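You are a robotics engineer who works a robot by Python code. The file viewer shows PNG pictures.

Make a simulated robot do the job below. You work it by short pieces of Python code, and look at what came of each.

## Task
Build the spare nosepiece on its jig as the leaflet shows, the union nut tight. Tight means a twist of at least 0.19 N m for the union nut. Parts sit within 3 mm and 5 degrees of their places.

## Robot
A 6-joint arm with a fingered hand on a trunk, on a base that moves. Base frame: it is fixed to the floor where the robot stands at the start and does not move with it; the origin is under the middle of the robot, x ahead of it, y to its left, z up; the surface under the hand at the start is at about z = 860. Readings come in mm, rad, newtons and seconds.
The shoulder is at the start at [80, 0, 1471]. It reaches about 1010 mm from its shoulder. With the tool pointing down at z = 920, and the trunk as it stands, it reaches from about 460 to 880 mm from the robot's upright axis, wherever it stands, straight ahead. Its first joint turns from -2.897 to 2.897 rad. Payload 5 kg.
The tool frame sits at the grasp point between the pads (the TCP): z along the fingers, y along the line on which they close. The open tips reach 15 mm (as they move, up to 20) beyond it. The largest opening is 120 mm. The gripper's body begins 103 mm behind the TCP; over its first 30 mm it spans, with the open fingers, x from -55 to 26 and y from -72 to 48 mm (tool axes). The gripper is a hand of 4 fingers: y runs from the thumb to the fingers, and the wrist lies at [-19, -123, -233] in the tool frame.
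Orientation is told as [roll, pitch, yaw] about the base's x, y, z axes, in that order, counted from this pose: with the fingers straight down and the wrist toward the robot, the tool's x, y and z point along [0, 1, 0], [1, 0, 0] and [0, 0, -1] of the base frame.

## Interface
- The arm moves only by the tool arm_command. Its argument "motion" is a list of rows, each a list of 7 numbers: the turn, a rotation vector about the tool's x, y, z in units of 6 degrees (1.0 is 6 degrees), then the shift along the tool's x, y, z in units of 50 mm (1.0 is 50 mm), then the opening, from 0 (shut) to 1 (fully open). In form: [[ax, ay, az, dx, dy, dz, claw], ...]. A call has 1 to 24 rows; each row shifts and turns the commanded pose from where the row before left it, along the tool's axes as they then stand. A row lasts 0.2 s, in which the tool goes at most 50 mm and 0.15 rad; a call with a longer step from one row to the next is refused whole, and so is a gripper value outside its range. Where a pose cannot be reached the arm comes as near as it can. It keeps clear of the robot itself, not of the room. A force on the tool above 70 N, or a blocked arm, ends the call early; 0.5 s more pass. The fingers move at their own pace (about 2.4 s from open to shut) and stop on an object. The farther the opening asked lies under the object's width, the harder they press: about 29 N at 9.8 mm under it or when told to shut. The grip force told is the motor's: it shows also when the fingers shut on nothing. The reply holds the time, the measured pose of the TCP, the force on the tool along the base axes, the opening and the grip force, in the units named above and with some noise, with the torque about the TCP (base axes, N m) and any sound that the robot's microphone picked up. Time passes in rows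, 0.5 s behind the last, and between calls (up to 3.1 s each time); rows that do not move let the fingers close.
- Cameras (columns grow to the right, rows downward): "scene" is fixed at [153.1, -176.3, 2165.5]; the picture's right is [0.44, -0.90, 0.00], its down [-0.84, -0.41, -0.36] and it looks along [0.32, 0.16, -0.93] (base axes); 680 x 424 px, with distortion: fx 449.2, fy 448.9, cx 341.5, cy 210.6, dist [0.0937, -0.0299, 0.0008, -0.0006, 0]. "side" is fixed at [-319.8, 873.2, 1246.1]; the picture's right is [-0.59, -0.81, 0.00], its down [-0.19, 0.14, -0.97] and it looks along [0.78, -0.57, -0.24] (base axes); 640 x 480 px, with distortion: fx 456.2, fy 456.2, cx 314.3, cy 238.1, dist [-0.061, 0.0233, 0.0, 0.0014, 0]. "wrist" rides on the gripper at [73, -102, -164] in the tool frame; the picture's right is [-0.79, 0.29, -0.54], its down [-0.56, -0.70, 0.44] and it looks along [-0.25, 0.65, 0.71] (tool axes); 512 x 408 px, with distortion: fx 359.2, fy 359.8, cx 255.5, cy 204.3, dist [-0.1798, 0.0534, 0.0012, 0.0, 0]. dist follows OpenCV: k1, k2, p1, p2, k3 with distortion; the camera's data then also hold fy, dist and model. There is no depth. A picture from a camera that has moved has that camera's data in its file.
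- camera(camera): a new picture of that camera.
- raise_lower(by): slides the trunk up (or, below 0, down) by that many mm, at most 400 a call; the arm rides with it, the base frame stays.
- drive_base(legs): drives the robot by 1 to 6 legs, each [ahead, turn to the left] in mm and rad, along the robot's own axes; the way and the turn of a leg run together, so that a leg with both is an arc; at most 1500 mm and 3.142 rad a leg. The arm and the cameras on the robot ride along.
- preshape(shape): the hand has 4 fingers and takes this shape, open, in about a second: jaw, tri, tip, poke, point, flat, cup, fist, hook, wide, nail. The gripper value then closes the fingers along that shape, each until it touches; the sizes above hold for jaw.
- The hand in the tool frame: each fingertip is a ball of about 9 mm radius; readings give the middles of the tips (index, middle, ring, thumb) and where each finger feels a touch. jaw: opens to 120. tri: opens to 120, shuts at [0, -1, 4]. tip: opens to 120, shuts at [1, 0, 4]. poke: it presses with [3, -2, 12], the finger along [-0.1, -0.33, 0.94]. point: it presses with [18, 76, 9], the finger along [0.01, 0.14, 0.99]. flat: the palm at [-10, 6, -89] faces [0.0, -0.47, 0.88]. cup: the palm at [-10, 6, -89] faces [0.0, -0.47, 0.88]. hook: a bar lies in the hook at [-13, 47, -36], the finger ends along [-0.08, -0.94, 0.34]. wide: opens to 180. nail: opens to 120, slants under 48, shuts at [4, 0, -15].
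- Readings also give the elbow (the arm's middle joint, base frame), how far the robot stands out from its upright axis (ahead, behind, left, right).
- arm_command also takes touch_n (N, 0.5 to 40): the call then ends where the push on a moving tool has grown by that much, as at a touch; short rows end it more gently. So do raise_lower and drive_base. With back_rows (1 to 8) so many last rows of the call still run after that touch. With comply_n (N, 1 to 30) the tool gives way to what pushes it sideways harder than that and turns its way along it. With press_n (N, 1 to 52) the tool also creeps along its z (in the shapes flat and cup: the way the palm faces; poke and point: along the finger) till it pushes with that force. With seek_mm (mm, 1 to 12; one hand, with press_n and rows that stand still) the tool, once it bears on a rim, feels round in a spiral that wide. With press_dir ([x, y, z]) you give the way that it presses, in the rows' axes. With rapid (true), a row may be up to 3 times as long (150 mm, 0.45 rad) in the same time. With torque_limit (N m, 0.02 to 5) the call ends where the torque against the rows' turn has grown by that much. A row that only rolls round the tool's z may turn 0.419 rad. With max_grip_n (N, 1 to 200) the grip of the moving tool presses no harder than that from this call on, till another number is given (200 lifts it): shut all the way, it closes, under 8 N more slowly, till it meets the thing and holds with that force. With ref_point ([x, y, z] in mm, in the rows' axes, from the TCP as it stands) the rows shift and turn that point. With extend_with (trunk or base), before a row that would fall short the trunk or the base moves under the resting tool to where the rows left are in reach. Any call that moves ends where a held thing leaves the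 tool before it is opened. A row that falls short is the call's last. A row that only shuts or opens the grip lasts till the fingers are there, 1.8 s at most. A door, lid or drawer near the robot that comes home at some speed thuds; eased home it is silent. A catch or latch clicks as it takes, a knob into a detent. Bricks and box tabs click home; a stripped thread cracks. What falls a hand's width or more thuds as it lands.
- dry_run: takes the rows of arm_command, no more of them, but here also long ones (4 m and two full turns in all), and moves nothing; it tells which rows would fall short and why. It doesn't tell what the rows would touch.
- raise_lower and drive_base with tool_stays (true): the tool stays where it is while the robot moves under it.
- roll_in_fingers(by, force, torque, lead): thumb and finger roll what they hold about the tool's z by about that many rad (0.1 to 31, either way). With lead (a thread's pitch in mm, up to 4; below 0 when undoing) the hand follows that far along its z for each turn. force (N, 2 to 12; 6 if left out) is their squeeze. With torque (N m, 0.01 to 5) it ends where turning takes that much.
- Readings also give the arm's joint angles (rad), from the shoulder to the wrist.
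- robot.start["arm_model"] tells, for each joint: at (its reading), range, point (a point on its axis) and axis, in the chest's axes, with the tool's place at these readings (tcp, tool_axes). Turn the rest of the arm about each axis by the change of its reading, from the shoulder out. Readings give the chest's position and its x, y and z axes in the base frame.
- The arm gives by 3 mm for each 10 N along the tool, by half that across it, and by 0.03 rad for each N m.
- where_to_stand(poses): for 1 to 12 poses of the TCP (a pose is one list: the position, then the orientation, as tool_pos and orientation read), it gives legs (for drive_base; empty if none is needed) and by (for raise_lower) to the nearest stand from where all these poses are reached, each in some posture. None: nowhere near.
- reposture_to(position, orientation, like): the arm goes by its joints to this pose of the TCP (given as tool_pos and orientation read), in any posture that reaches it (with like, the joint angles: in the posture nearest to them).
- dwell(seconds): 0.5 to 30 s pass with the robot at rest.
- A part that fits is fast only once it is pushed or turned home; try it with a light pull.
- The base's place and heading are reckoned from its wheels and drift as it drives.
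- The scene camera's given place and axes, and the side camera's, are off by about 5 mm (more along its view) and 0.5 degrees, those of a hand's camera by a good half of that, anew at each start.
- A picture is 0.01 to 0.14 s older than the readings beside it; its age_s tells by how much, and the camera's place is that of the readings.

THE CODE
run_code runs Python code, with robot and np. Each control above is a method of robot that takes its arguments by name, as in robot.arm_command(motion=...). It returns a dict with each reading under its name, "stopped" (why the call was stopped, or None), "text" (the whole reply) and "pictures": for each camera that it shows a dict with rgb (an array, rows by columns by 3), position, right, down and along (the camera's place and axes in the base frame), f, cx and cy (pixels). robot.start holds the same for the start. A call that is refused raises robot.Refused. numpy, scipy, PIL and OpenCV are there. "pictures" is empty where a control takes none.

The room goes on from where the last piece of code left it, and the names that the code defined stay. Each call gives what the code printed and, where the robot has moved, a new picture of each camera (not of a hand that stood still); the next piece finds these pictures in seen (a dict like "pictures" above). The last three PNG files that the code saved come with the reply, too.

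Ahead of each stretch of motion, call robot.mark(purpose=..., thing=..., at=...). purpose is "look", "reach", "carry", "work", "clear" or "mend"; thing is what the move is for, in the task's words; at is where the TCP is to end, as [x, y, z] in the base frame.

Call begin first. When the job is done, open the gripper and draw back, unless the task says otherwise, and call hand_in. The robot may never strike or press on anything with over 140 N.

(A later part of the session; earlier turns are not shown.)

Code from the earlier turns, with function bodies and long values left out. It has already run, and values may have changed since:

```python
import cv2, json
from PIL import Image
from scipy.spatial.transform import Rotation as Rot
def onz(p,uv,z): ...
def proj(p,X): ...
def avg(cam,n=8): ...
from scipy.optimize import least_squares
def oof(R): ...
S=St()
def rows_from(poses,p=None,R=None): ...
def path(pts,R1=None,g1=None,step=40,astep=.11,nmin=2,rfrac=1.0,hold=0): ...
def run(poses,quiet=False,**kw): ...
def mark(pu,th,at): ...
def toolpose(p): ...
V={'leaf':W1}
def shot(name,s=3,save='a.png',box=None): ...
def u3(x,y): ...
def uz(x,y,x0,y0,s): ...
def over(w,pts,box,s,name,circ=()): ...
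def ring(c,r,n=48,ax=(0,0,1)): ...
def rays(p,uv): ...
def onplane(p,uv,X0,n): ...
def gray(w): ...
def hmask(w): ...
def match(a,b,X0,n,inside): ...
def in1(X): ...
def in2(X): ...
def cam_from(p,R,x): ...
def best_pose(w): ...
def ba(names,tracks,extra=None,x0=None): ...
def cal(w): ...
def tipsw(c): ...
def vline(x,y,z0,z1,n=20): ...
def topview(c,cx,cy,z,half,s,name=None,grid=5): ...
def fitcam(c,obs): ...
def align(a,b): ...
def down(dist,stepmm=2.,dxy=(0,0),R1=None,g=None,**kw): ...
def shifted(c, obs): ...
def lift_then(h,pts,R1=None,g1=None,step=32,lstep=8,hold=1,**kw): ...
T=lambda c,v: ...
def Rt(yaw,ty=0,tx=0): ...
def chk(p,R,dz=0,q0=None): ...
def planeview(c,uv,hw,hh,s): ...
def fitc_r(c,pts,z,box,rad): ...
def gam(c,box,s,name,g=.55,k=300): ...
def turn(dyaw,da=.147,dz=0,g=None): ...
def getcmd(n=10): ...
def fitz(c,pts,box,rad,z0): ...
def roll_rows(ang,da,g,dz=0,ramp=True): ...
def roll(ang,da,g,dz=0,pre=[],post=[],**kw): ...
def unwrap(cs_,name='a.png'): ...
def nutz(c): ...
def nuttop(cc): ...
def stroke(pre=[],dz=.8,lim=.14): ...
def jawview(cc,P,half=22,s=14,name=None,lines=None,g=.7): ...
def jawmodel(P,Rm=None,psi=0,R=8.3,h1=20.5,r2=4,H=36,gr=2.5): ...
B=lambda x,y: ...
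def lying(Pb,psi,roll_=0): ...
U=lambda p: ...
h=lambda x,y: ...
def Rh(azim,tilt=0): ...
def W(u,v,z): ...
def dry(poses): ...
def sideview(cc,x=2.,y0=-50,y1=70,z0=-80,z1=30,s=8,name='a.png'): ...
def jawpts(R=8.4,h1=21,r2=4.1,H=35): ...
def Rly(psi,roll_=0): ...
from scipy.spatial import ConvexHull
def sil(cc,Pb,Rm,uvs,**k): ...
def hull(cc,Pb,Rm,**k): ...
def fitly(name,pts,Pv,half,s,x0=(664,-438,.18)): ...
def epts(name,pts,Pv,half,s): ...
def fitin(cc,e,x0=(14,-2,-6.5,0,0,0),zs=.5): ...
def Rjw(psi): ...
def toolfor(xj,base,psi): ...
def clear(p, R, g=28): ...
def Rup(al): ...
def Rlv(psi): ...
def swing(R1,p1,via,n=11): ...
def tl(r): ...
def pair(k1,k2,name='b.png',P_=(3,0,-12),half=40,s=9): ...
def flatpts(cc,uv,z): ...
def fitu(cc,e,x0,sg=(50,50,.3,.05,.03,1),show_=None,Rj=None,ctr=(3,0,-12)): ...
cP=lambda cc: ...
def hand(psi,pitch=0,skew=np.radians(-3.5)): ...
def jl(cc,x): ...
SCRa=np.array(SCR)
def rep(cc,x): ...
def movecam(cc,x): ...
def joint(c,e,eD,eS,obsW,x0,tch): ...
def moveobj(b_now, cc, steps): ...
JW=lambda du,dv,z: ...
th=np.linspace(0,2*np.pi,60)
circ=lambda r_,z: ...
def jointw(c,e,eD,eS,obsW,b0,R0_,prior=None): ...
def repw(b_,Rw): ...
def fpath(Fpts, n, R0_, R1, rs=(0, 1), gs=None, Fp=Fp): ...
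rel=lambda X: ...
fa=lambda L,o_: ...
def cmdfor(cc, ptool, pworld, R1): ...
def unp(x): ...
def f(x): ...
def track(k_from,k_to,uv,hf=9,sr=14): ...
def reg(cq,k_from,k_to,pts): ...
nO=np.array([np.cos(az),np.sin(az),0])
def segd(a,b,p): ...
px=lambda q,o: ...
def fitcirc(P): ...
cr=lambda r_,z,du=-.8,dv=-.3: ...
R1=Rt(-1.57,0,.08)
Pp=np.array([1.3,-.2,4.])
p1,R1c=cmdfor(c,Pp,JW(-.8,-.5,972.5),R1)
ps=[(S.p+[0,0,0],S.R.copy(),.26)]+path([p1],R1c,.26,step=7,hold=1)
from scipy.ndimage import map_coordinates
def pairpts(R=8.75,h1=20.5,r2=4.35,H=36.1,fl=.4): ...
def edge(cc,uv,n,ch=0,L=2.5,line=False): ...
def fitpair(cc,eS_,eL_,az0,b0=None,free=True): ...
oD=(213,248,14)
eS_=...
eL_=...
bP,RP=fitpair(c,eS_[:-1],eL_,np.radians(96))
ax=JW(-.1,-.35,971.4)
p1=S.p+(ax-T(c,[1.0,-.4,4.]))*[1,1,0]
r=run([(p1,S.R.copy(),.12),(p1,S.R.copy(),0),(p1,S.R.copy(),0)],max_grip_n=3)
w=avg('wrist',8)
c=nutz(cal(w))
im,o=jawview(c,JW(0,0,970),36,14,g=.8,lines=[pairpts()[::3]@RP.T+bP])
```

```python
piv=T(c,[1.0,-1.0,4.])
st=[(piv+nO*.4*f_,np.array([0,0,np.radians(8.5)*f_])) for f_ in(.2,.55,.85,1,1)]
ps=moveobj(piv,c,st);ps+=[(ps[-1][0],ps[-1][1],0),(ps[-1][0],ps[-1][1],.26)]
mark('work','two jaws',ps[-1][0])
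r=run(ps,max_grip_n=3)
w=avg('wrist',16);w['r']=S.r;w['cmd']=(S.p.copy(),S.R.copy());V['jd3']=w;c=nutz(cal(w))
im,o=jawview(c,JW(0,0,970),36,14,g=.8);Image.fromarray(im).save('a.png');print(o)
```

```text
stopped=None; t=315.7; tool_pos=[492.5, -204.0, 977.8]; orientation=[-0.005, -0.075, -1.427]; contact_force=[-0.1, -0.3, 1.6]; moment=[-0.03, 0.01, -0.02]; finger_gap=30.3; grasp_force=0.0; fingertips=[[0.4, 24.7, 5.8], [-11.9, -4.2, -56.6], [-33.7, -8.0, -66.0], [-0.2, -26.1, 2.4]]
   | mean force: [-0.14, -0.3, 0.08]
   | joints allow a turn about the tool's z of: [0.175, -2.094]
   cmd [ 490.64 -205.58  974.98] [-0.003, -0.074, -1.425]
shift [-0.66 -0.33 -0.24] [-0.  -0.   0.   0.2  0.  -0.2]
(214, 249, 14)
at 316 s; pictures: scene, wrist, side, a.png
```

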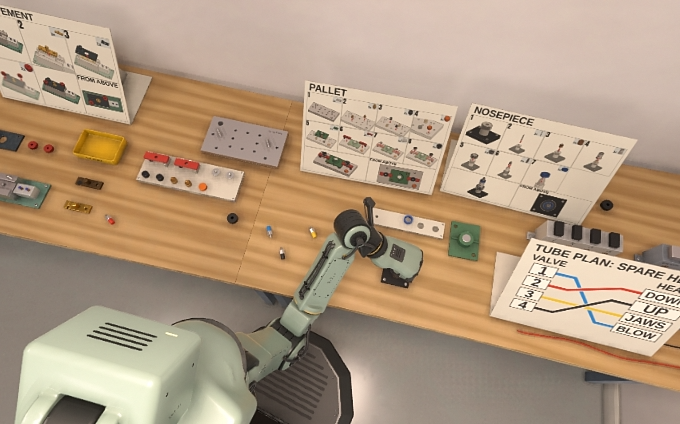

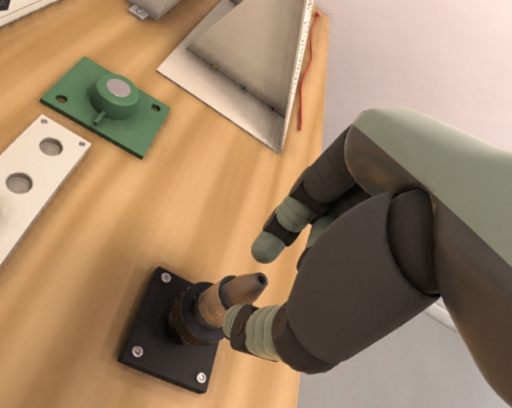

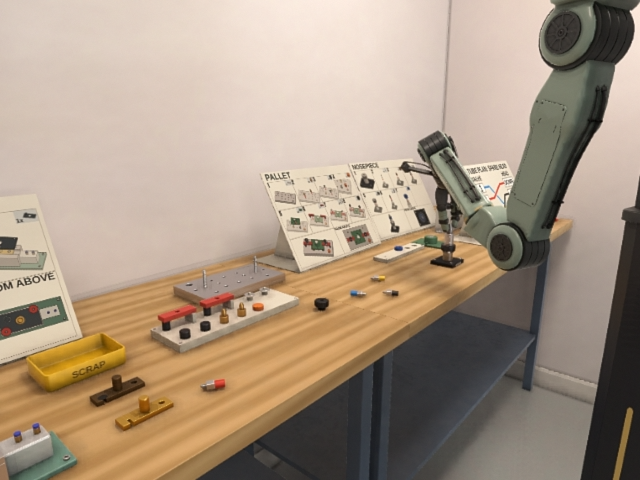

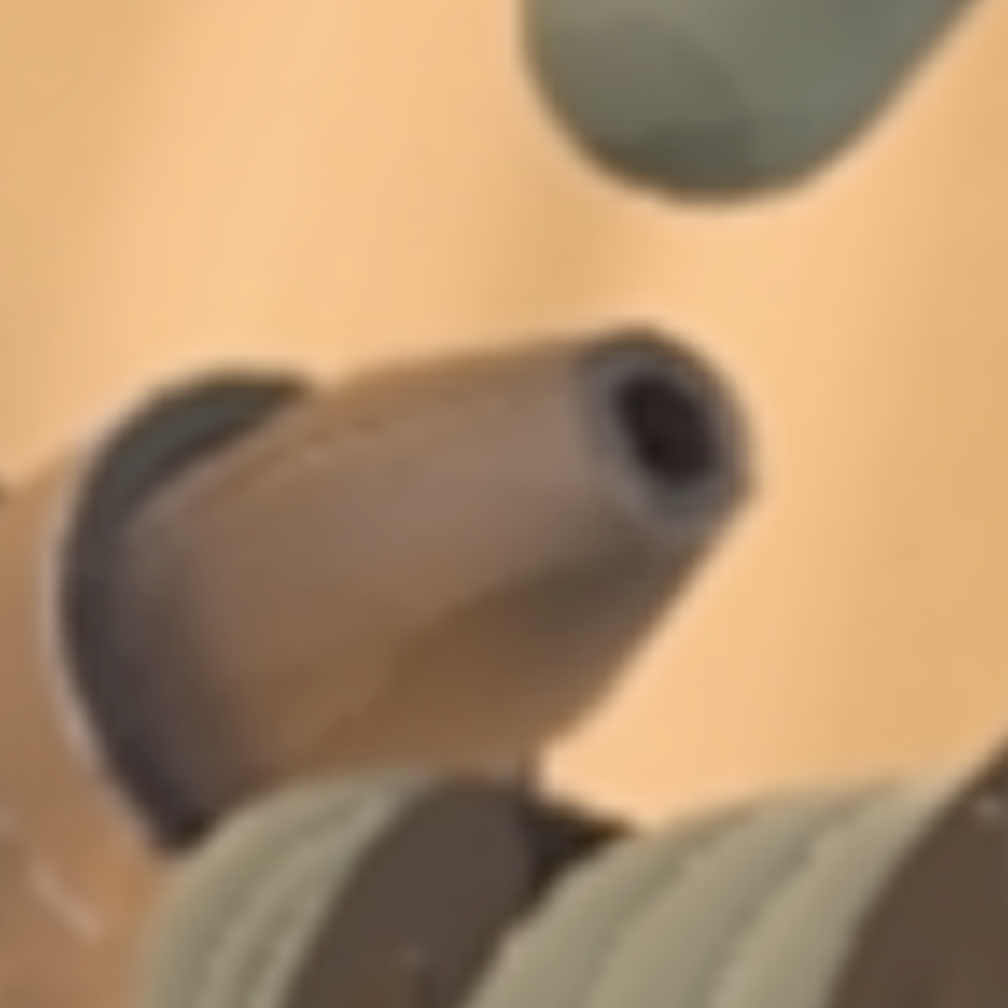

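```python
w=avg('wrist',40);w['r']=S.r;w['cmd']=(S.p.copy(),S.R.copy());V['jd3']=w;c=nutz(cal(w))
def enh(cc,P,half=26,s=19,k=5):
    g=np.asarray(cc['rgb'],np.float32).mean(2);h=g-cv2.GaussianBlur(g,(0,0),1.3)
    d=dict(cc);d['rgb']=np.clip(128+k*h,0,255).astype(np.uint8)[...,None].repeat(3,2);return jawview(d,P,half,s,g=1)
im,oE=enh(c,JW(0,0,970),k=12);Image.fromarray(im).save('a.png');print(oE)
c1=nutz(cal(V['jd1']));im,o=enh(c1,JW(0,0,970),k=12);Image.fromarray(im).save('b.png');print(o)
```

```text
shift [-0.64 -0.38 -0.25] [ 0.   0.   0.   0.2 -0.  -0.2]
(224, 260, 19)
shift [ 0.21 -0.71 -0.57] [-0.2  0.   0.2  0.3 -0.  -0.4]
(223, 258, 19)
at 316 s; pictures: a.png, b.png
```

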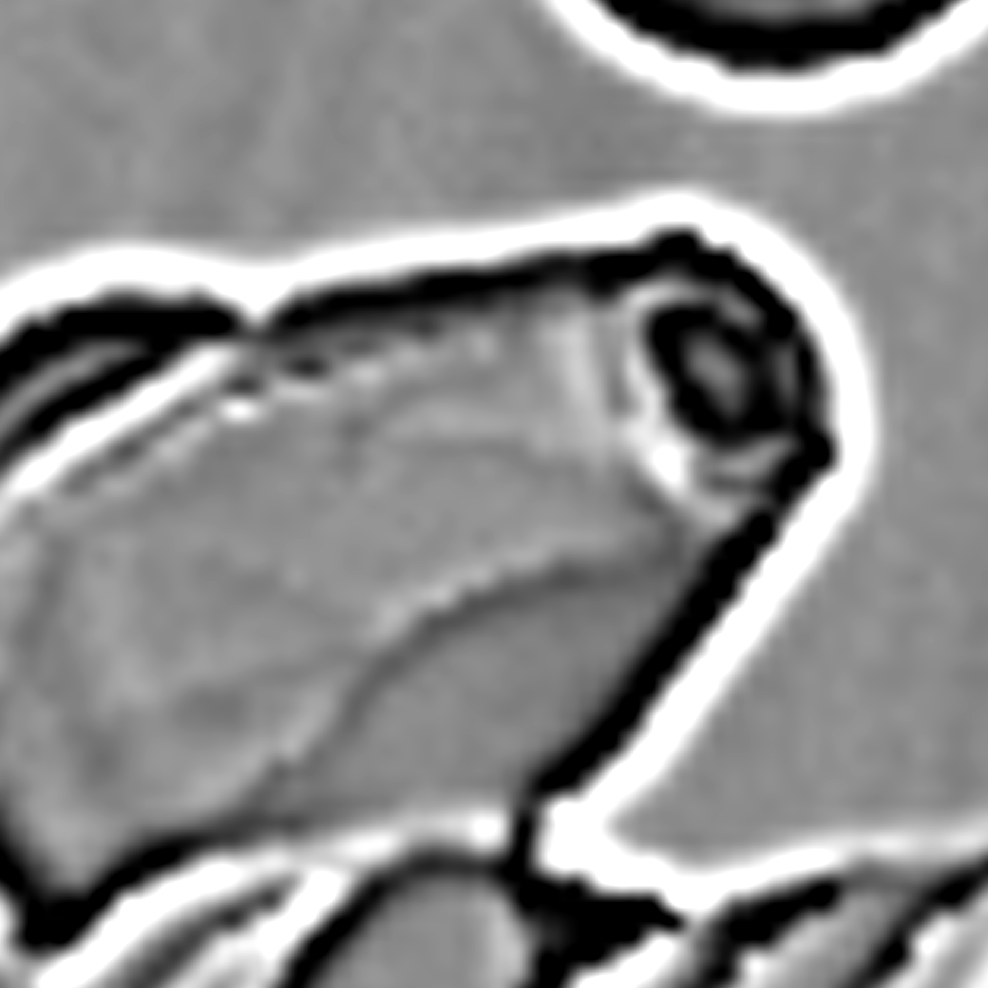

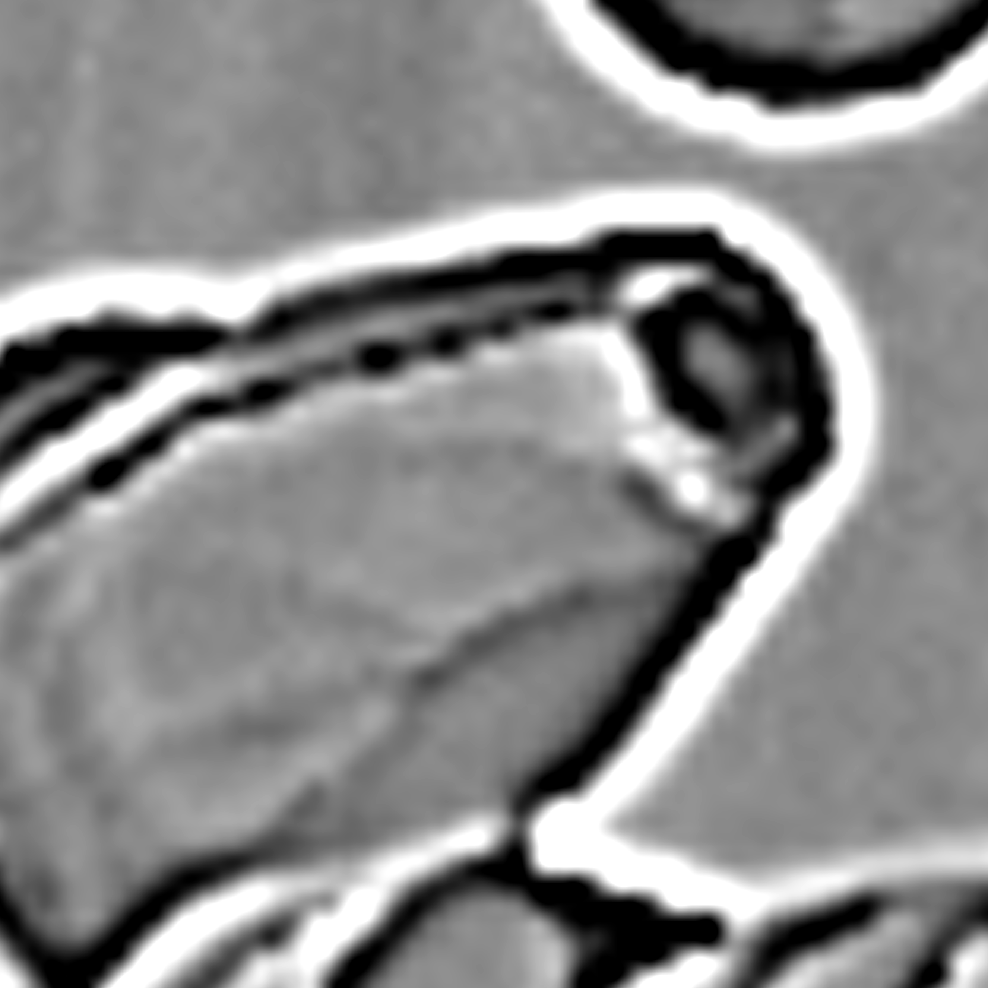

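```python
oD=(214,249,14)
eS_=np.array([edge(c,px(q,oD),n) for q,n in[((385,368),(.2,1)),((450,355),(.15,1)),((540,341),(.15,1)),((640,325),(0,1)),((715,362),(1,-1)),((755,455),(1,0)),((725,535),(1,.8)),((675,600),(1,.8)),((625,665),(1,.8)),((585,715),(1,.9))]])
eL_=np.array([px(q,oE) for q in[(80,487),(150,447),(240,397),(310,377),(370,360),(440,341),(480,331)]])
bP,RP=fitpair(c,eS_,eL_,np.radians(100))
im,o=jawview(c,JW(0,0,970),36,14,g=.8,lines=[pairpts()[::3]@RP.T+bP])
for e in np.vstack([eS_,eL_]): cv2.circle(im,tuple(((e-o[:2]+.5)*14-.5).round().astype(int)),3,(255,0,0),-1)
Image.fromarray(im).save('a.png')
pairpts.__defaults__=(8.75,20.5,4.35,36.1,.6)
bP,RP=fitpair(c,eS_,eL_,np.radians(100))
```

```text
[ 0.2  0.6  0.2  0.  -0.9 -0.9  0.7  0.6  0.1 -0.6  0.2  1.7 -0.4 -0.5 -0.5 -0.2  0.1  0.6  1.1 -0.5  0.9  0.8] dR 0.23 sd az 0.8
base du,dv,z 0.0 0.4 945.4 axis u,v [0.5 0.2] tilt 0.6 az 99.6
[ 0.3  0.6  0.2  0.1 -0.7 -1.1  0.7  0.5  0.  -0.4  0.1  1.7 -0.5 -0.5 -0.4 -0.1  0.2  0.6  1.  -0.5  0.9  1.1] dR 0.34 sd az 0.8
base du,dv,z 0.0 0.4 945.4 axis u,v [0.6 0.2] tilt 0.6 az 100.1
at 316 s; pictures: a.png
```

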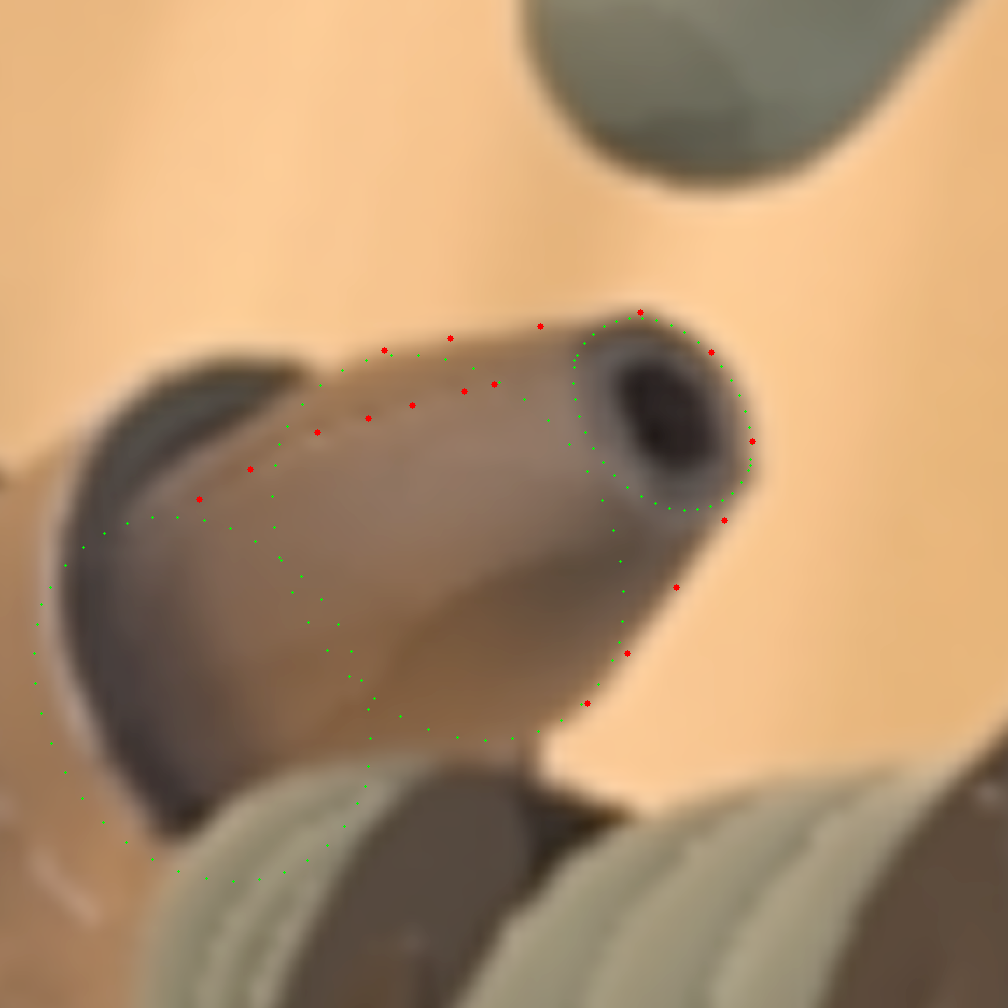

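```python
RG=np.array([658.4,-172.4,882.3]);Pp=np.array([1.1,-.6,4.2])
R1=Rt(-1.40,0,.06);p1,R1c=cmdfor(c,Pp,RG+[0,0,12],R1);print(p1)
ps=fpath([S.p,S.p+[0,0,48],S.p+[70,14,48],p1+[0,0,62],p1],14,S.R,R1c,rs=(.2,.9),Fp=np.zeros(3),gs=lambda i:.26 if i<2 else .34);ps+=[ps[-1]]
print([p_.round().tolist() for p_,_,_ in ps]);print(chk(p1,R1c,-60))
t=robot.dry_run(motion=rows_from(ps))['text'];print(t)
if 'every row is in reach' in t:
    mark('reach','blue ring',p1-[0,0,12])
    r=run(ps)
    w=avg('wrist',16);w['r']=S.r;w['cmd']=(S.p.copy(),S.R.copy());V['rg1']=w;c=cal(w)
    cr0=lambda P,r_,dz=0:P+np.c_[r_*np.cos(th),r_*np.sin(th),0*th+dz]
    im,o=jawview(c,RG,40,13,g=.9,lines=[cr0(RG,13.25),cr0(RG,9),cr0(RG,13.25,-10.3)]);Image.fromarray(im).save('a.png');print(o)
```

```text
[ 655.5  -171.96  897.24]
[[491.0, -206.0, 980.0], [491.0, -206.0, 994.0], [497.0, -204.0, 1015.0], [519.0, -200.0, 1023.0], [543.0, -195.0, 1021.0], [565.0, -191.0, 1014.0], [587.0, -186.0, 1004.0], [607.0, -182.0, 992.0], [626.0, -178.0, 977.0], [643.0, -175.0, 960.0], [653.0, -172.0, 939.0], [655.0, -172.0, 916.0], [655.0, -172.0, 902.0], [655.0, -172.0, 897.0], [655.0, -172.0, 897.0]]
q=[ 0.08  0.41  0.    1.48 -0.68 -1.66  1.18] e=0.000 elbow=[ 278.  -15. 1053.] wrist=[ 612.  -41. 1123.]
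every row is in reach
fingertips at the last pose, as now bent (base frame): [[662.0, -195.0, 896.0], [643.0, -167.0, 955.0], [622.0, -166.0, 965.0], [652.0, -146.0, 895.0]]
stopped=None; t=318.9; tool_pos=[657.3, -171.7, 901.0]; orientation=[0.002, -0.058, -1.398]; contact_force=[0.4, 0.5, -0.1]; moment=[0.0, 0.0, 0.02]; finger_gap=39.1; grasp_force=0.1; fingertips=[[0.1, 29.3, 4.6], [-10.9, -3.5, -55.0], [-33.3, -7.8, -65.1], [0.1, -30.5, 2.4]]
   | joints allow a turn about the tool's z of: [0.873, -3.491]
   cmd [ 655.5  -171.96  897.24] [0.002, -0.057, -1.397]
(200, 252, 13)
at 319 s; pictures: scene, wrist, side, a.png
```

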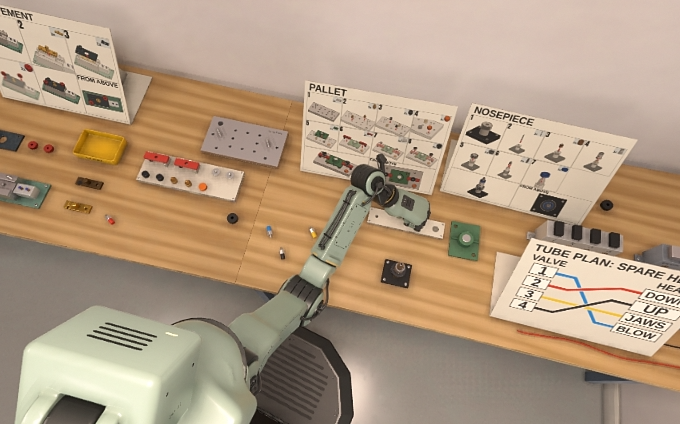

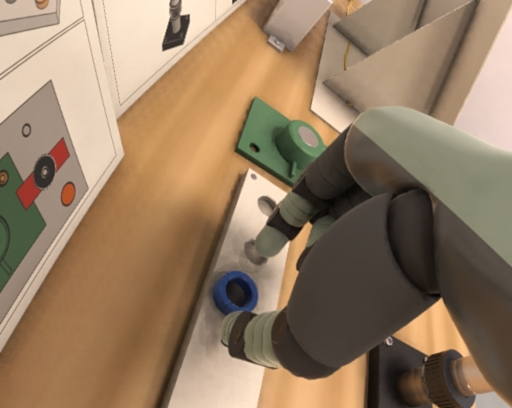

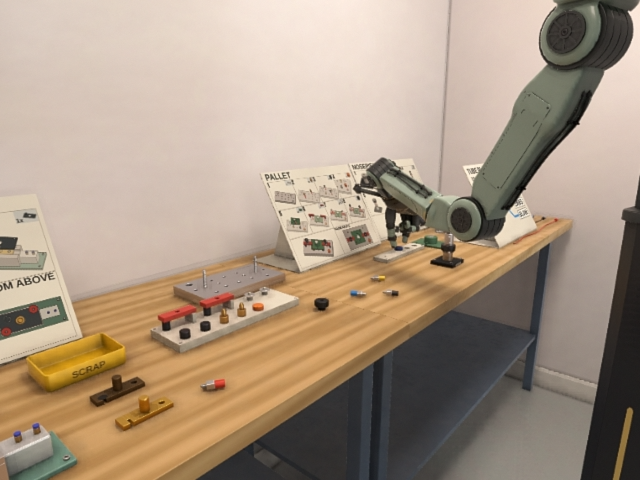

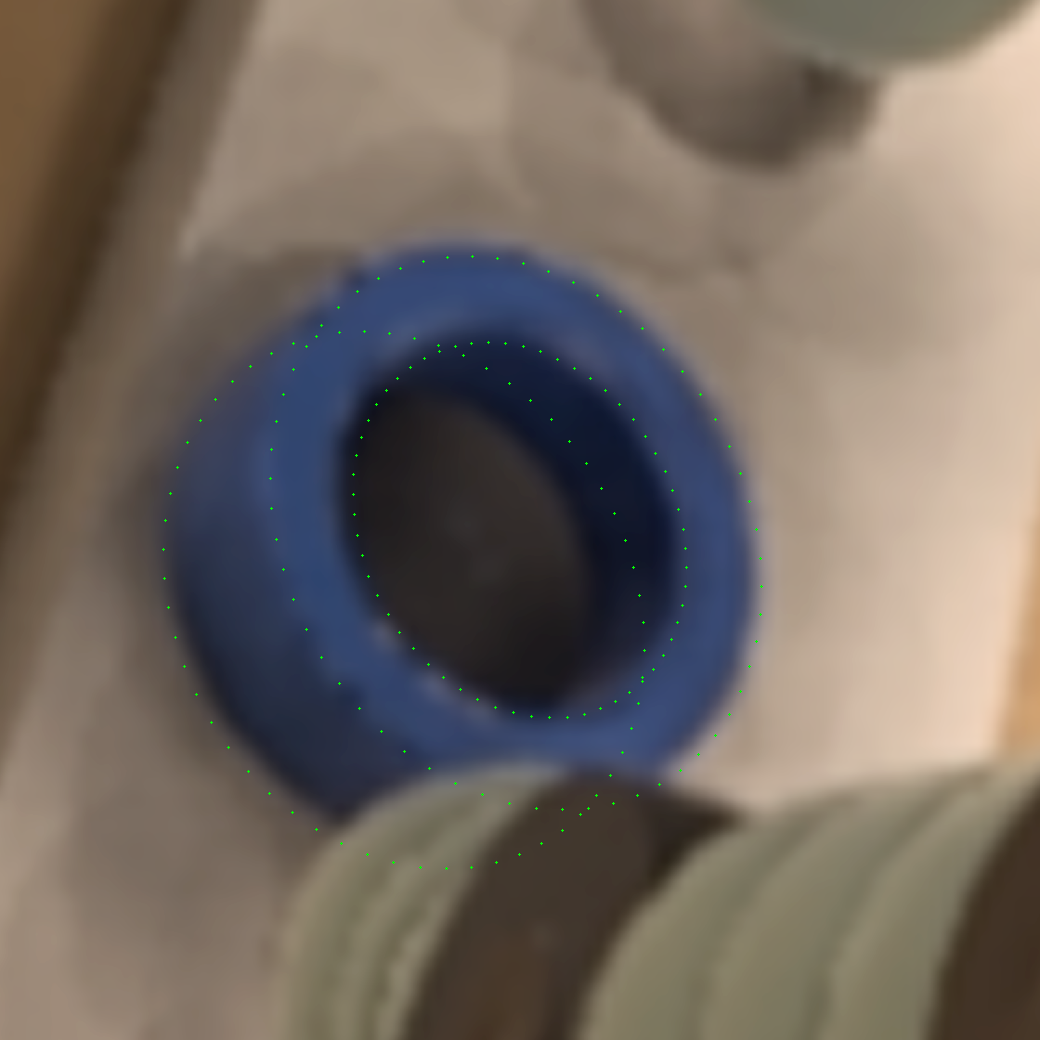

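```python
oR=(200,252,13)
def fitc(P):
    s=least_squares(lambda x:np.linalg.norm(P[:,:2]-x[:2],axis=1)-x[2],np.r_[P[:,:2].mean(0),10]);return np.r_[s.x[:2],P[0,2]],s.x[2].round(2),s.fun.round(1)
ci=fitc(np.array([onz(c,px(q,oR),882.3) for q in[(338,480),(365,385),(470,330),(590,375),(660,470),(677,570),(640,672),(545,718),(440,675),(368,590)]]))
co=fitc(np.array([onz(c,px(q,oR),882.0) for q in[(470,243),(570,268),(670,345),(735,460),(757,580),(730,700),(690,750),(380,255)]]))
print(ci,co);RG=np.r_[(ci[0]+co[0])[:2]/2,882.3];print(RG,T(c,Pp))
p1=S.p+(RG+[0,0,.3]-T(c,Pp));print(p1-S.p)
ps=path([p1],g1=.31,step=5,hold=1)
r=run(ps,touch_n=3)
w=avg('wrist',8);w['r']=S.r;w['cmd']=(S.p.copy(),S.R.copy());V['rg2']=w;c=cal(w)
print(T(c,Pp)-RG,[T(c,f).round(1) for f in np.array(r['fingertips'])[[0,3]]])
im,o=jawview(c,RG,40,13,g=.9,lines=[cr0(RG,13.25),cr0(RG,9),cr0(RG,13.25,-10.3)]);Image.fromarray(im).save('a.png');print(o)
```

```text
(array([ 659.03, -172.38,  882.3 ]), np.float64(9.17), array([ 0. ,  0.1,  0. , -0. , -0. , -0.1,  0.1,  0.2, -0.1, -0.2])) (array([ 658.91, -172.8 ,  882.  ]), np.float64(13.53), array([-0.1,  0. ,  0.1, -0.1, -0. ,  0.1, -0. ,  0.1]))
[ 658.97 -172.59  882.3 ] [ 659.43 -172.75  896.27]
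[ -0.46   0.16 -13.67]
stopped=stopped in row 5: the force on the tool changed by as much as was asked; the commanded pose now lies on the row's line, as far along as the tool got; t=320.4; tool_pos=[656.2, -171.2, 888.5]; orientation=[0.004, -0.058, -1.398]; contact_force=[0.7, -0.4, 0.9]; moment=[0.0, 0.01, 0.01]; finger_gap=36.8; grasp_force=0.0; fingertips=[[0.5, 27.6, 5.1], [-10.9, -4.4, -55.3], [-33.3, -7.8, -65.1], [-0.1, -28.5, 2.9]]
   | touch: [-, -, -, [5.4, -32.2, 14.9]]
   | joints allow a turn about the tool's z of: [1.396, -3.316]
   | stopped in row 5: the force on the tool changed by as much as was asked; the commanded pose now lies on the row's line, as far along as the tool got
   cmd [ 656.2 -171.2  888.5] [0.004, -0.058, -1.398]
[-0.51  0.84  1.73] [array([ 662.7, -199.6,  884.9]), array([ 652.5, -144.4,  883.6])]
(210, 242, 13)
at 320 s; pictures: scene, wrist, side, a.png
```

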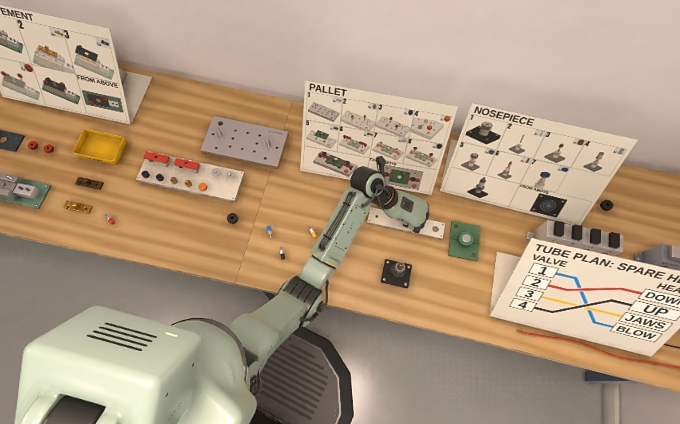

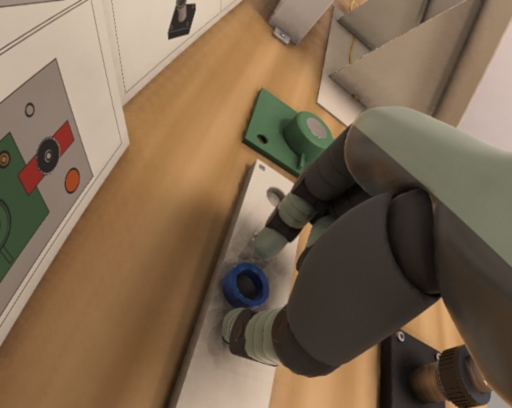

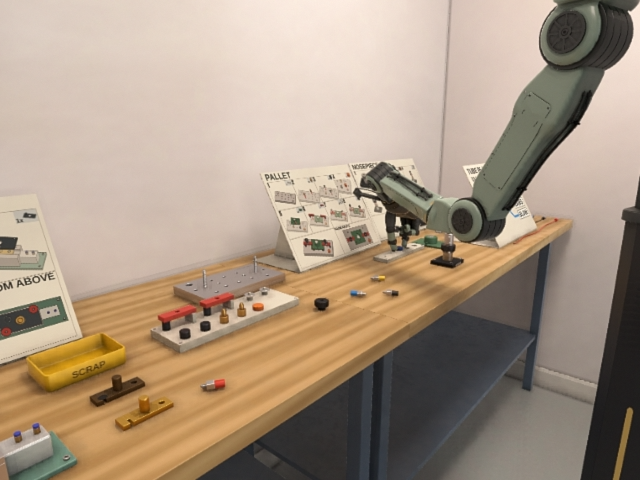

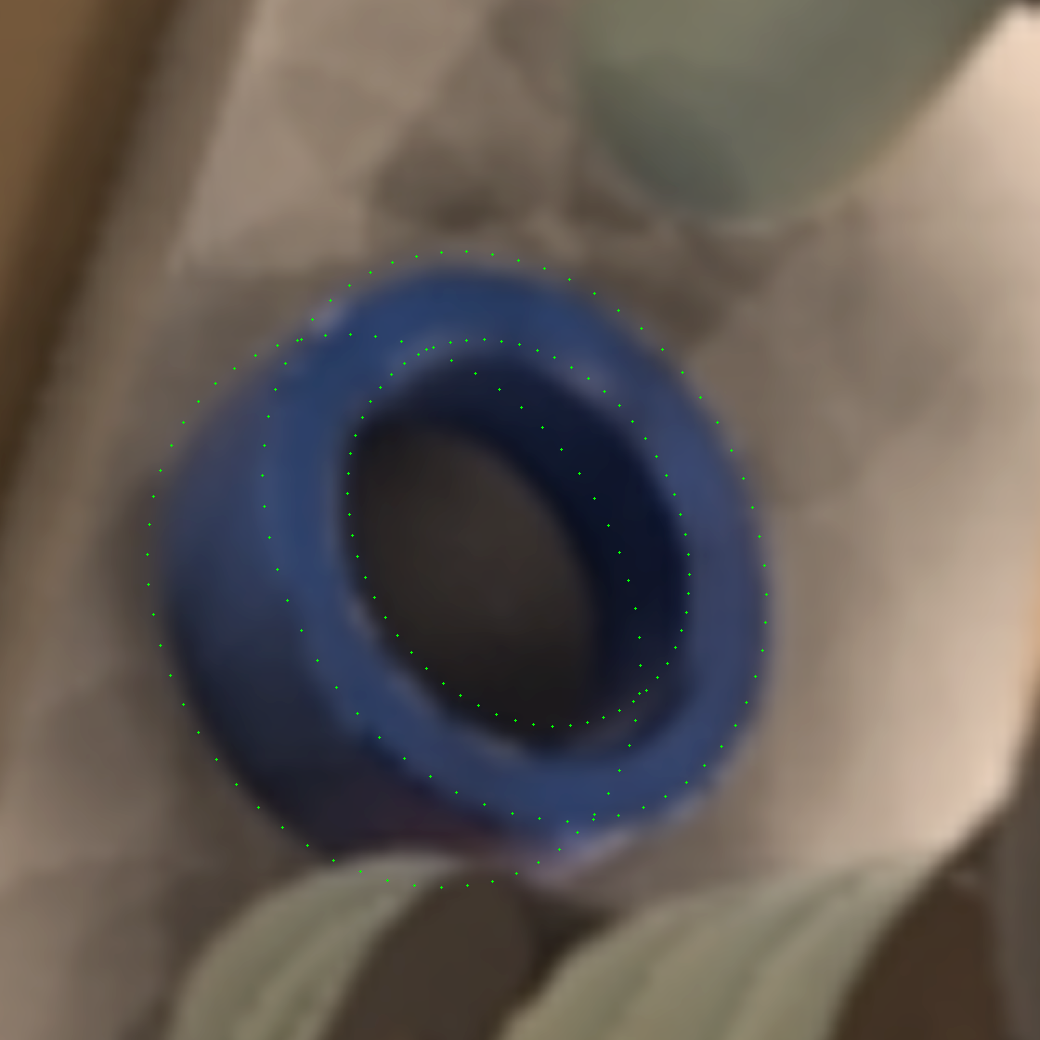

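```python
for k,w_ in V.items():
    r_=w_.get('r')
    if r_ is None: continue
    t=[l for l in r_['text'].split('\n') if l.startswith('touch')]
    ft=np.array(r_['fingertips'])
    print(k,r_.get('shape'),r_['t'],'gap',r_['finger_gap'],'F',r_['grasp_force'],ft[0],ft[3],t[0][6:] if t else '',np.round(r_['tool_pos'][2],1),np.round(r_['orientation'],2))
```

```text
-27.6   3.1]  [[0.1, 21.3, 4.0], -, -, [0.8, -19.7, 3.6]] 877.8 [ 0.   -0.04 -1.  ]
nut3 tip 83.3 gap 39.2 F 11.6 [ 0.9 27.1  4. ] [ -0.2 -28.7   3.2]  [[-0.2, 21.7, 3.6], -, -, [2.0, -20.4, 3.3]] 970.9 [ 0.   -0.04  0.45]
nut4 tip 84.9 gap 39.2 F 12.6 [ 0.9 27.1  4. ] [ -0.2 -28.7   3.2]  [[0.0, 20.6, 4.0], -, -, [0.7, -20.0, 3.1]] 956.6 [ 0.   -0.04  0.45]
nut5 tip 89.0 gap 39.2 F 11.5 [ 0.9 27.1  4. ] [ -0.2 -28.7   3.2]  [[-0.1, 20.9, 4.1], -, -, [1.0, -20.3, 3.4]] 925.0 [ 0.   -0.04  0.45]
nut6 tip 91.7 gap 39.9 F 12.2 [ 0.9 27.1  4. ] [  0.4 -26.5   3.1]  [[-0.3, 21.2, 4.0], -, -, [-0.4, -20.5, 2.6]] 921.7 [ 0.   -0.04  0.45]
nut7 tip 95.3 gap 38.6 F 11.6 [ 0.9 27.1  4. ] [ -0.6 -27.5   3.8]  [[0.2, 20.7, 4.1], -, -, [-0.4, -20.9, 2.5]] 921.5 [ 0.   -0.04 -1.85]
nut8 tip 100.2 gap 53.1 F 0.0 [ 0.1 34.9  3.6] [  0.  -36.2   3.1]  [-, [-7.4, 3.6, -28.1], -, -] 924.1 [ 0.04 -0.03 -0.35]
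nut9 tri 104.1 gap 112.3 F 0.1 [11.7 67.9  3.1] [  0.  -69.2   1.8]  962.7 [ 0.   -0.    1.01]
nut10 tri 106.6 gap 56.1 F 0.1 [11.  36.7  5.3] [  0.2 -38.6   3.7]  917.6 [0.01 0.   1.04]
nut11 tri 111.5 gap 33.7 F 10.1 [10.5 24.4  4.1] [ -1.6 -29.3   2.9]  [[8.0, 17.9, 4.0], [-8.2, 17.8, 4.8], -, [-1.6, -22.2, 3.1]] 917.5 [ 0.01  0.   -1.85]
nut12 tri 115.4 gap 47.4 F 0.1 [11.4 31.7  3.1] [  0.6 -33.9   3.4]  916.7 [-0.01 -0.01  1.05]
nut13 tri 118.4 gap 33.0 F 10.0 [10.8 25.2  4.7] [ -0.3 -28.5   3.8]  [[10.0, 18.7, 4.7], [-8.6, 18.1, 5.7], -, [0.9, -20.8, 4.0]] 917.1 [-0.01 -0.    1.04]
ns1 tri 127.7 gap 31.2 F 9.9 [12.3 25.2  4.9] [ -0.3 -28.5   3.8]  [[9.0, 18.0, 5.4], [-8.0, 18.0, 5.2], -, [-0.8, -20.2, 4.8]] 915.4 [-0.   -0.    1.04]
ns2 tri 135.4 gap 34.8 F 6.9 [10.9 26.   5.4] [  0.5 -27.1   2.7]  [[8.9, 19.1, 4.3], [-8.9, 19.0, 4.1], -, [1.3, -20.9, 2.7]] 914.4 [-0.    0.    1.04]
ns3 tri 144.0 gap 35.2 F 6.6 [11.3 26.3  4.6] [  0.4 -27.5   3. ]  [[8.1, 19.5, 6.0], [-6.8, 19.2, 4.0], -, [-1.3, -19.9, 3.2]] 913.4 [-0.01 -0.    1.04]
ns4 tri 153.4 gap 33.2 F 7.6 [12.1 25.5  4.9] [ -0.1 -28.3   3.7]  [[9.6, 18.9, 4.6], [-9.1, 18.8, 4.4], -, [1.5, -21.0, 3.8]] 911.0 [-0.   -0.    1.04]
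tight tri 158.6 gap 31.2 F 20.2 [13.1 22.8  4.7] [ -1.9 -27.    3.3]  [[9.2, 18.7, 4.3], [-10.2, 18.3, 3.8], -, [-0.6, -19.5, 2.8]] 910.9 [ 0.02  0.   -1.59]
ja1 tip 164.2 gap 109.4 F 0.1 [ 0.8 67.8  2.4] [ -0.7 -70.1   2.1]  934.2 [-0.   -0.05 -1.37]
ja2 tip 169.9 gap 27.1 F 0.0 [ 0.6 21.4  5.3] [  0.2 -21.8   2.4]  889.7 [-0.   -0.05 -1.36]
ja3 tip 172.2 gap 15.6 F 6.8 [ 2.6 15.6  5.2] [  0.5 -15.8   3.7]  [[-0.1, 9.2, 5.5], -, -, [-0.8, -8.3, 6.7]] 890.1 [-0.   -0.05 -1.36]
ja4 tip 173.8 gap 3.6 F 0.0 [ 3.1 10.9  4.5] [ -0.1 -12.3   3. ]  918.2 [-0.   -0.05 -1.29]
fj0 tip 173.8 gap 3.6 F 0.0 [ 3.1 10.9  4.5] [ -0.1 -12.3   3. ]  918.2 [-0.   -0.05 -1.29]
pk1 tip 175.1 gap 0.0 F 6.8 [3.4 5.4 4.7] [-0.4 -8.8  2.9]  923.7 [-0.    0.   -1.32]
pk2 poke 182.1 gap 0.0 F 0.1 [4.7 1.3 4.1] [  8.3  -3.7 -48.5]  [[10.1, -0.5, 9.6], -, -, -] 881.6 [ 0.  0. -0.]
pk3 poke 185.1 gap 0.0 F 0.0 [ 4.  -0.3  3.8] [  8.3  -3.7 -48.5]  876.5 [ 0.  0. -0.]
pk4 poke 188.0 gap 0.0 F 0.0 [ 4.  -0.7  2.2] [  8.3  -3.7 -48.5]  873.8 [ 0.  0. -0.]
nl1 nail 193.1 gap 28.8 F 0.1 [  3.8  23.  -15.1] [  1.9 -23.5 -15.5]  897.8 [-0.   -0.   -1.37]
nl2 nail 195.8 gap 28.9 F 0.0 [  3.8  23.  -15.1] [  2.6 -24.4 -16.1]  [[8.6, 16.6, -5.6], -, -, -] 854.0 [ 0.   -0.   -1.38]
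nl3 nail 199.0 gap 10.1 F 5.0 [  4.8  13.  -15.9] [  3.3 -17.9 -16.7]  [[0.9, 5.8, -6.3], -, -, [-0.1, -11.2, -5.8]] 854.3 [ 0.   -0.   -1.38]
nl4 nail 200.3 gap 0.0 F 1.0 [  5.9   5.8 -14.3] [  1.9 -10.1 -16. ]  863.2 [ 0.   -0.   -1.38]
nl5 nail 201.7 gap 29.5 F 0.0 [  2.7  24.  -13.7] [  3.6 -25.  -16.6]  858.2 [ 0.   -0.   -1.36]
nl6 nail 204.7 gap 12.4 F 9.9 [  4.6  13.4 -15. ] [  2.7 -18.2 -15.8]  [[6.4, 8.8, -6.6], -, -, [-1.7, -11.7, -5.8]] 853.2 [ 0.01 -0.01 -1.36]
nl7 nail 206.2 gap 11.1 F 5.1 [  4.8  13.3 -15.4] [  2.7 -18.2 -15.8]  [[-1.1, 6.9, -7.8], -, -, [-2.7, -10.9, -6.6]] 857.5 [-0.   -0.   -1.36]
lv1 nail 209.3 gap 0.0 F 0.0 [  5.4   7.2 -13.8] [  3.3  -9.8 -16.8]  965.8 [-0.09 -0.09 -1.26]
fu1 nail 212.8 gap 29.3 F 0.1 [  3.1  24.4 -14.7] [  2.5 -25.5 -16.5]  878.7 [ 0.   -0.   -0.74]
fu2 nail 216.0 gap 16.7 F 1.3 [  4.9  14.8 -14.8] [  2.2 -18.5 -15.8]  [[7.9, 9.0, -7.8], -, -, [2.9, -9.9, -13.6]] 852.8 [-0.   -0.   -0.75]
fu3 nail 217.1 gap 13.9 F 3.0 [  4.8  14.5 -14.7] [  2.8 -19.9 -16.3]  [[3.8, 7.1, -14.4], -, -, [2.9, -10.8, -13.7]] 857.9 [-0.   -0.   -0.75]
fu4 nail 223.1 gap 10.8 F 3.0 [  5.1  12.4 -15.2] [  2.8 -17.5 -17.4]  [[3.6, 5.1, -14.1], -, -, [4.6, -10.8, -6.6]] 857.9 [-0.   -0.   -0.75]
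fu5 nail 225.5 gap 24.4 F 0.0 [  3.8  22.3 -13.6] [  3.2 -23.4 -15.7]  858.0 [-0.   -0.   -0.75]
fu6 nail 227.7 gap 9.8 F 5.2 [  5.1  12.  -15. ] [  2.7 -18.9 -16. ]  [[0.8, 5.2, -8.2], -, -, [0.8, -11.9, -8.2]] 859.7 [ 0.  -0.  -0.7]
fu7 nail 228.7 gap 9.6 F 5.7 [  5.1  12.  -15. ] [  2.7 -18.9 -16. ]  [[1.2, 5.3, -8.4], -, -, [-0.1, -12.2, -6.8]] 865.4 [ 0.  -0.  -0.7]
fu8 nail 238.7 gap 7.4 F 4.3 [  4.8  12.4 -13.4] [  2.9 -18.1 -16. ]  [[-0.3, 6.4, -6.0], -, -, [4.0, -10.6, -6.5]] 865.3 [ 0.  -0.  -0.7]
fu9 nail 250.7 gap 7.8 F 4.9 [  4.8  10.8 -14.2] [  2.4 -18.2 -15.5]  [[-0.1, 5.7, -6.9], -, -, [4.3, -12.0, -7.5]] 865.3 [ 0.  -0.  -0.7]
lv2 nail 256.6 gap 6.6 F 4.8 [  4.8  12.8 -14.4] [  2.4 -18.2 -15.5]  [[0.0, 5.5, -6.3], -, -, [-0.1, -10.6, -7.2]] 989.6 [1.57 0.06 0.06]
lv3 nail 258.5 gap 6.6 F 4.9 [  4.8  12.8 -14.4] [  2.4 -18.2 -15.5]  [[0.1, 5.2, -4.8], -, -, [-0.4, -10.3, -6.4]] 964.2 [1.64 0.02 0.07]
lv4 nail 260.6 gap 6.6 F 4.1 [  5.5  12.4 -13.9] [  2.4 -18.2 -15.5]  [[-0.1, 6.6, -6.0], -, -, [-0.1, -10.8, -6.3]] 959.4 [1.63 0.02 0.07]
lv5 nail 262.5 gap 6.7 F 5.1 [  5.5  12.4 -13.9] [  2.4 -18.2 -15.5]  [[-0.4, 6.2, -5.7], -, -, [2.5, -12.0, -7.8]] 956.6 [1.63 0.02 0.07]
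lv6 nail 263.9 gap 26.8 F 0.1 [  3.6  22.4 -14.1] [  3.3 -24.1 -15.9]  956.9 [1.63 0.02 0.07]
lv7 nail 264.4 gap 26.8 F 0.0 [  3.6  22.4 -14.1] [  3.  -22.6 -15.8]  956.9 [1.63 0.02 0.07]
up1 nail 269.6 gap 0.1 F 5.0 [  5.7   4.  -15. ] [  2.6  -9.  -16.2]  963.1 [-0.    0.    0.05]
up2 nail 272.1 gap 0.1 F 4.4 [  5.7   4.  -15. ] [  2.6  -9.  -16.2]  956.6 [-0.    0.    0.05]
up3 tip 274.6 gap 110.0 F 0.1 [-0.3 68.1  3.4] [  0.  -65.7   2.7]  1012.9 [-0.    0.    0.12]
jb1 tip 277.3 gap 21.3 F 0.0 [ 1.8 18.9  4.8] [ -0.1 -20.2   3.6]  923.2 [-0.   -0.2   0.23]
jb2 tip 278.5 gap 21.3 F 0.0 [ 1.8 18.9  4.8] [ -0.1 -20.2   3.6]  899.5 [ 0.01 -0.2   0.12]
jb3 tip 279.3 gap 21.3 F 0.2 [ 1.8 18.9  4.8] [ -0.1 -20.2   3.6]  902.7 [ 0.   -0.2   0.12]
jb4 tip 281.7 gap 3.2 F 3.5 [2.6 9.1 4.9] [  0.  -10.8   3.5]  [[1.8, 2.4, 5.1], -, -, [1.8, -3.1, 4.5]] 900.5 [ 0.   -0.2   0.12]
jb5 tip 282.4 gap 3.2 F 4.3 [2.6 9.1 4.9] [  0.  -10.8   3.5]  [[1.8, 1.7, 4.7], -, -, [1.5, -3.0, 5.3]] 903.9 [ 0.   -0.2   0.12]
jb6 tip 291.4 gap 3.1 F 4.1 [2.6 9.1 4.9] [  0.  -10.8   3.5]  [[2.1, 1.0, 5.2], -, -, [1.4, -3.2, 5.0]] 903.7 [ 0.   -0.2   0.12]
jb7 tip 291.4 gap 3.1 F 4.1 [2.6 9.1 4.9] [  0.  -10.8   3.5]  [[2.1, 1.0, 5.2], -, -, [1.4, -3.2, 5.0]] 903.7 [ 0.   -0.2   0.12]
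jc1 tip 296.3 gap 2.9 F 3.8 [2.6 9.1 4.9] [  0.  -10.8   3.5]  [[1.7, 2.1, 5.4], -, -, [1.3, -2.9, 4.9]] 1007.7 [ 0.   -0.15 -1.57]
jc2 tip 298.6 gap 2.9 F 3.8 [2.6 9.1 4.9] [  0.  -10.8   3.5]  [[1.8, 2.1, 4.4], -, -, [0.9, -2.7, 5.3]] 996.1 [ 0.   -0.15 -1.57]
jc3 tip 300.1 gap 12.8 F 0.1 [ 2.  15.5  5.3] [  0.1 -15.5   2.6]  996.1 [ 0.   -0.15 -1.57]
jd1 tip 301.9 gap 30.8 F 0.0 [ 1.4 23.9  5.4] [ -0.2 -24.6   3.1]  977.1 [-0.   -0.08 -1.57]
jd2 tip 307.4 gap 9.7 F 3.0 [ 2.6 11.9  4.9] [  0.1 -15.5   2.9]  [[0.4, 5.3, 7.1], -, -, [1.2, -7.7, 6.1]] 977.3 [-0.   -0.08 -1.57]
jd3 tip 315.7 gap 30.3 F 0.0 [ 0.4 24.7  5.8] [ -0.2 -26.1   2.4]  977.8 [-0.   -0.08 -1.43]
rg1 tip 318.9 gap 39.1 F 0.1 [ 0.1 29.3  4.6] [  0.1 -30.5   2.4]  901.0 [ 0.   -0.06 -1.4 ]
rg2 tip 320.4 gap 36.8 F 0.0 [ 0.5 27.6  5.1] [ -0.1 -28.5   2.9]  [-, -, -, [5.4, -32.2, 14.9]] 888.5 [ 0.   -0.06 -1.4 ]
at 320 s; pictures: none, as the robot has not moved
```

```python
piv=T(c,[3,-30,14.9]);xw=c['tR'][:,0]
ps=moveobj(piv,c,[(piv,xw*.045)]);print(oof(ps[0][1]),ps[0][0]-S.p)
ps=[(ps[0][0],ps[0][1],.29),(ps[0][0],ps[0][1],.29),(ps[0][0],ps[0][1],0)]
mark('reach','blue ring',ps[0][0])
r=run(ps,press_n=2.5,max_grip_n=5)
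w=avg('wrist',8);w['r']=S.r;w['cmd']=(S.p.copy(),S.R.copy());V['rg3']=w;c=cal(w)
print(T(c,Pp)-RG,[T(c,f).round(1) for f in np.array(r['fingertips'])[[0,3]]])
im,o=jawview(c,RG,40,13,g=.8,lines=[cr0(RG,13.25),cr0(RG,9),cr0(RG,13.25,-10.3)]);Image.fromarray(im).save('a.png');print(o)
```

```text
[ 0.   -0.01 -1.4 ] [ 0.13 -0.71 -1.32]
stopped=None; t=322.3; tool_pos=[655.0, -172.0, 886.6]; orientation=[0.009, -0.018, -1.399]; contact_force=[-0.1, 0.3, 1.8]; moment=[0.08, -0.01, 0.01]; finger_gap=23.9; grasp_force=2.5; fingertips=[[1.5, 19.9, 5.1], [-11.8, -4.2, -63.4], [-33.3, -7.8, -72.2], [-0.2, -22.2, 2.7]]
   | mean force: [0.1, 0.17, 1.17]
   | touch: [[3.0, 12.2, 5.8], -, -, [2.1, -17.2, 9.4]]
   | joints allow a turn about the tool's z of: [1.396, -3.316]
   cmd [ 655.  -172.   886.6] [0.009, -0.018, -1.399]
[-0.83  1.9   0.16] [array([ 662. , -190.8,  882. ]), array([ 653.2, -149.6,  883.5])]
(212, 240, 13)
at 322 s; pictures: scene, wrist, side, a.png
```

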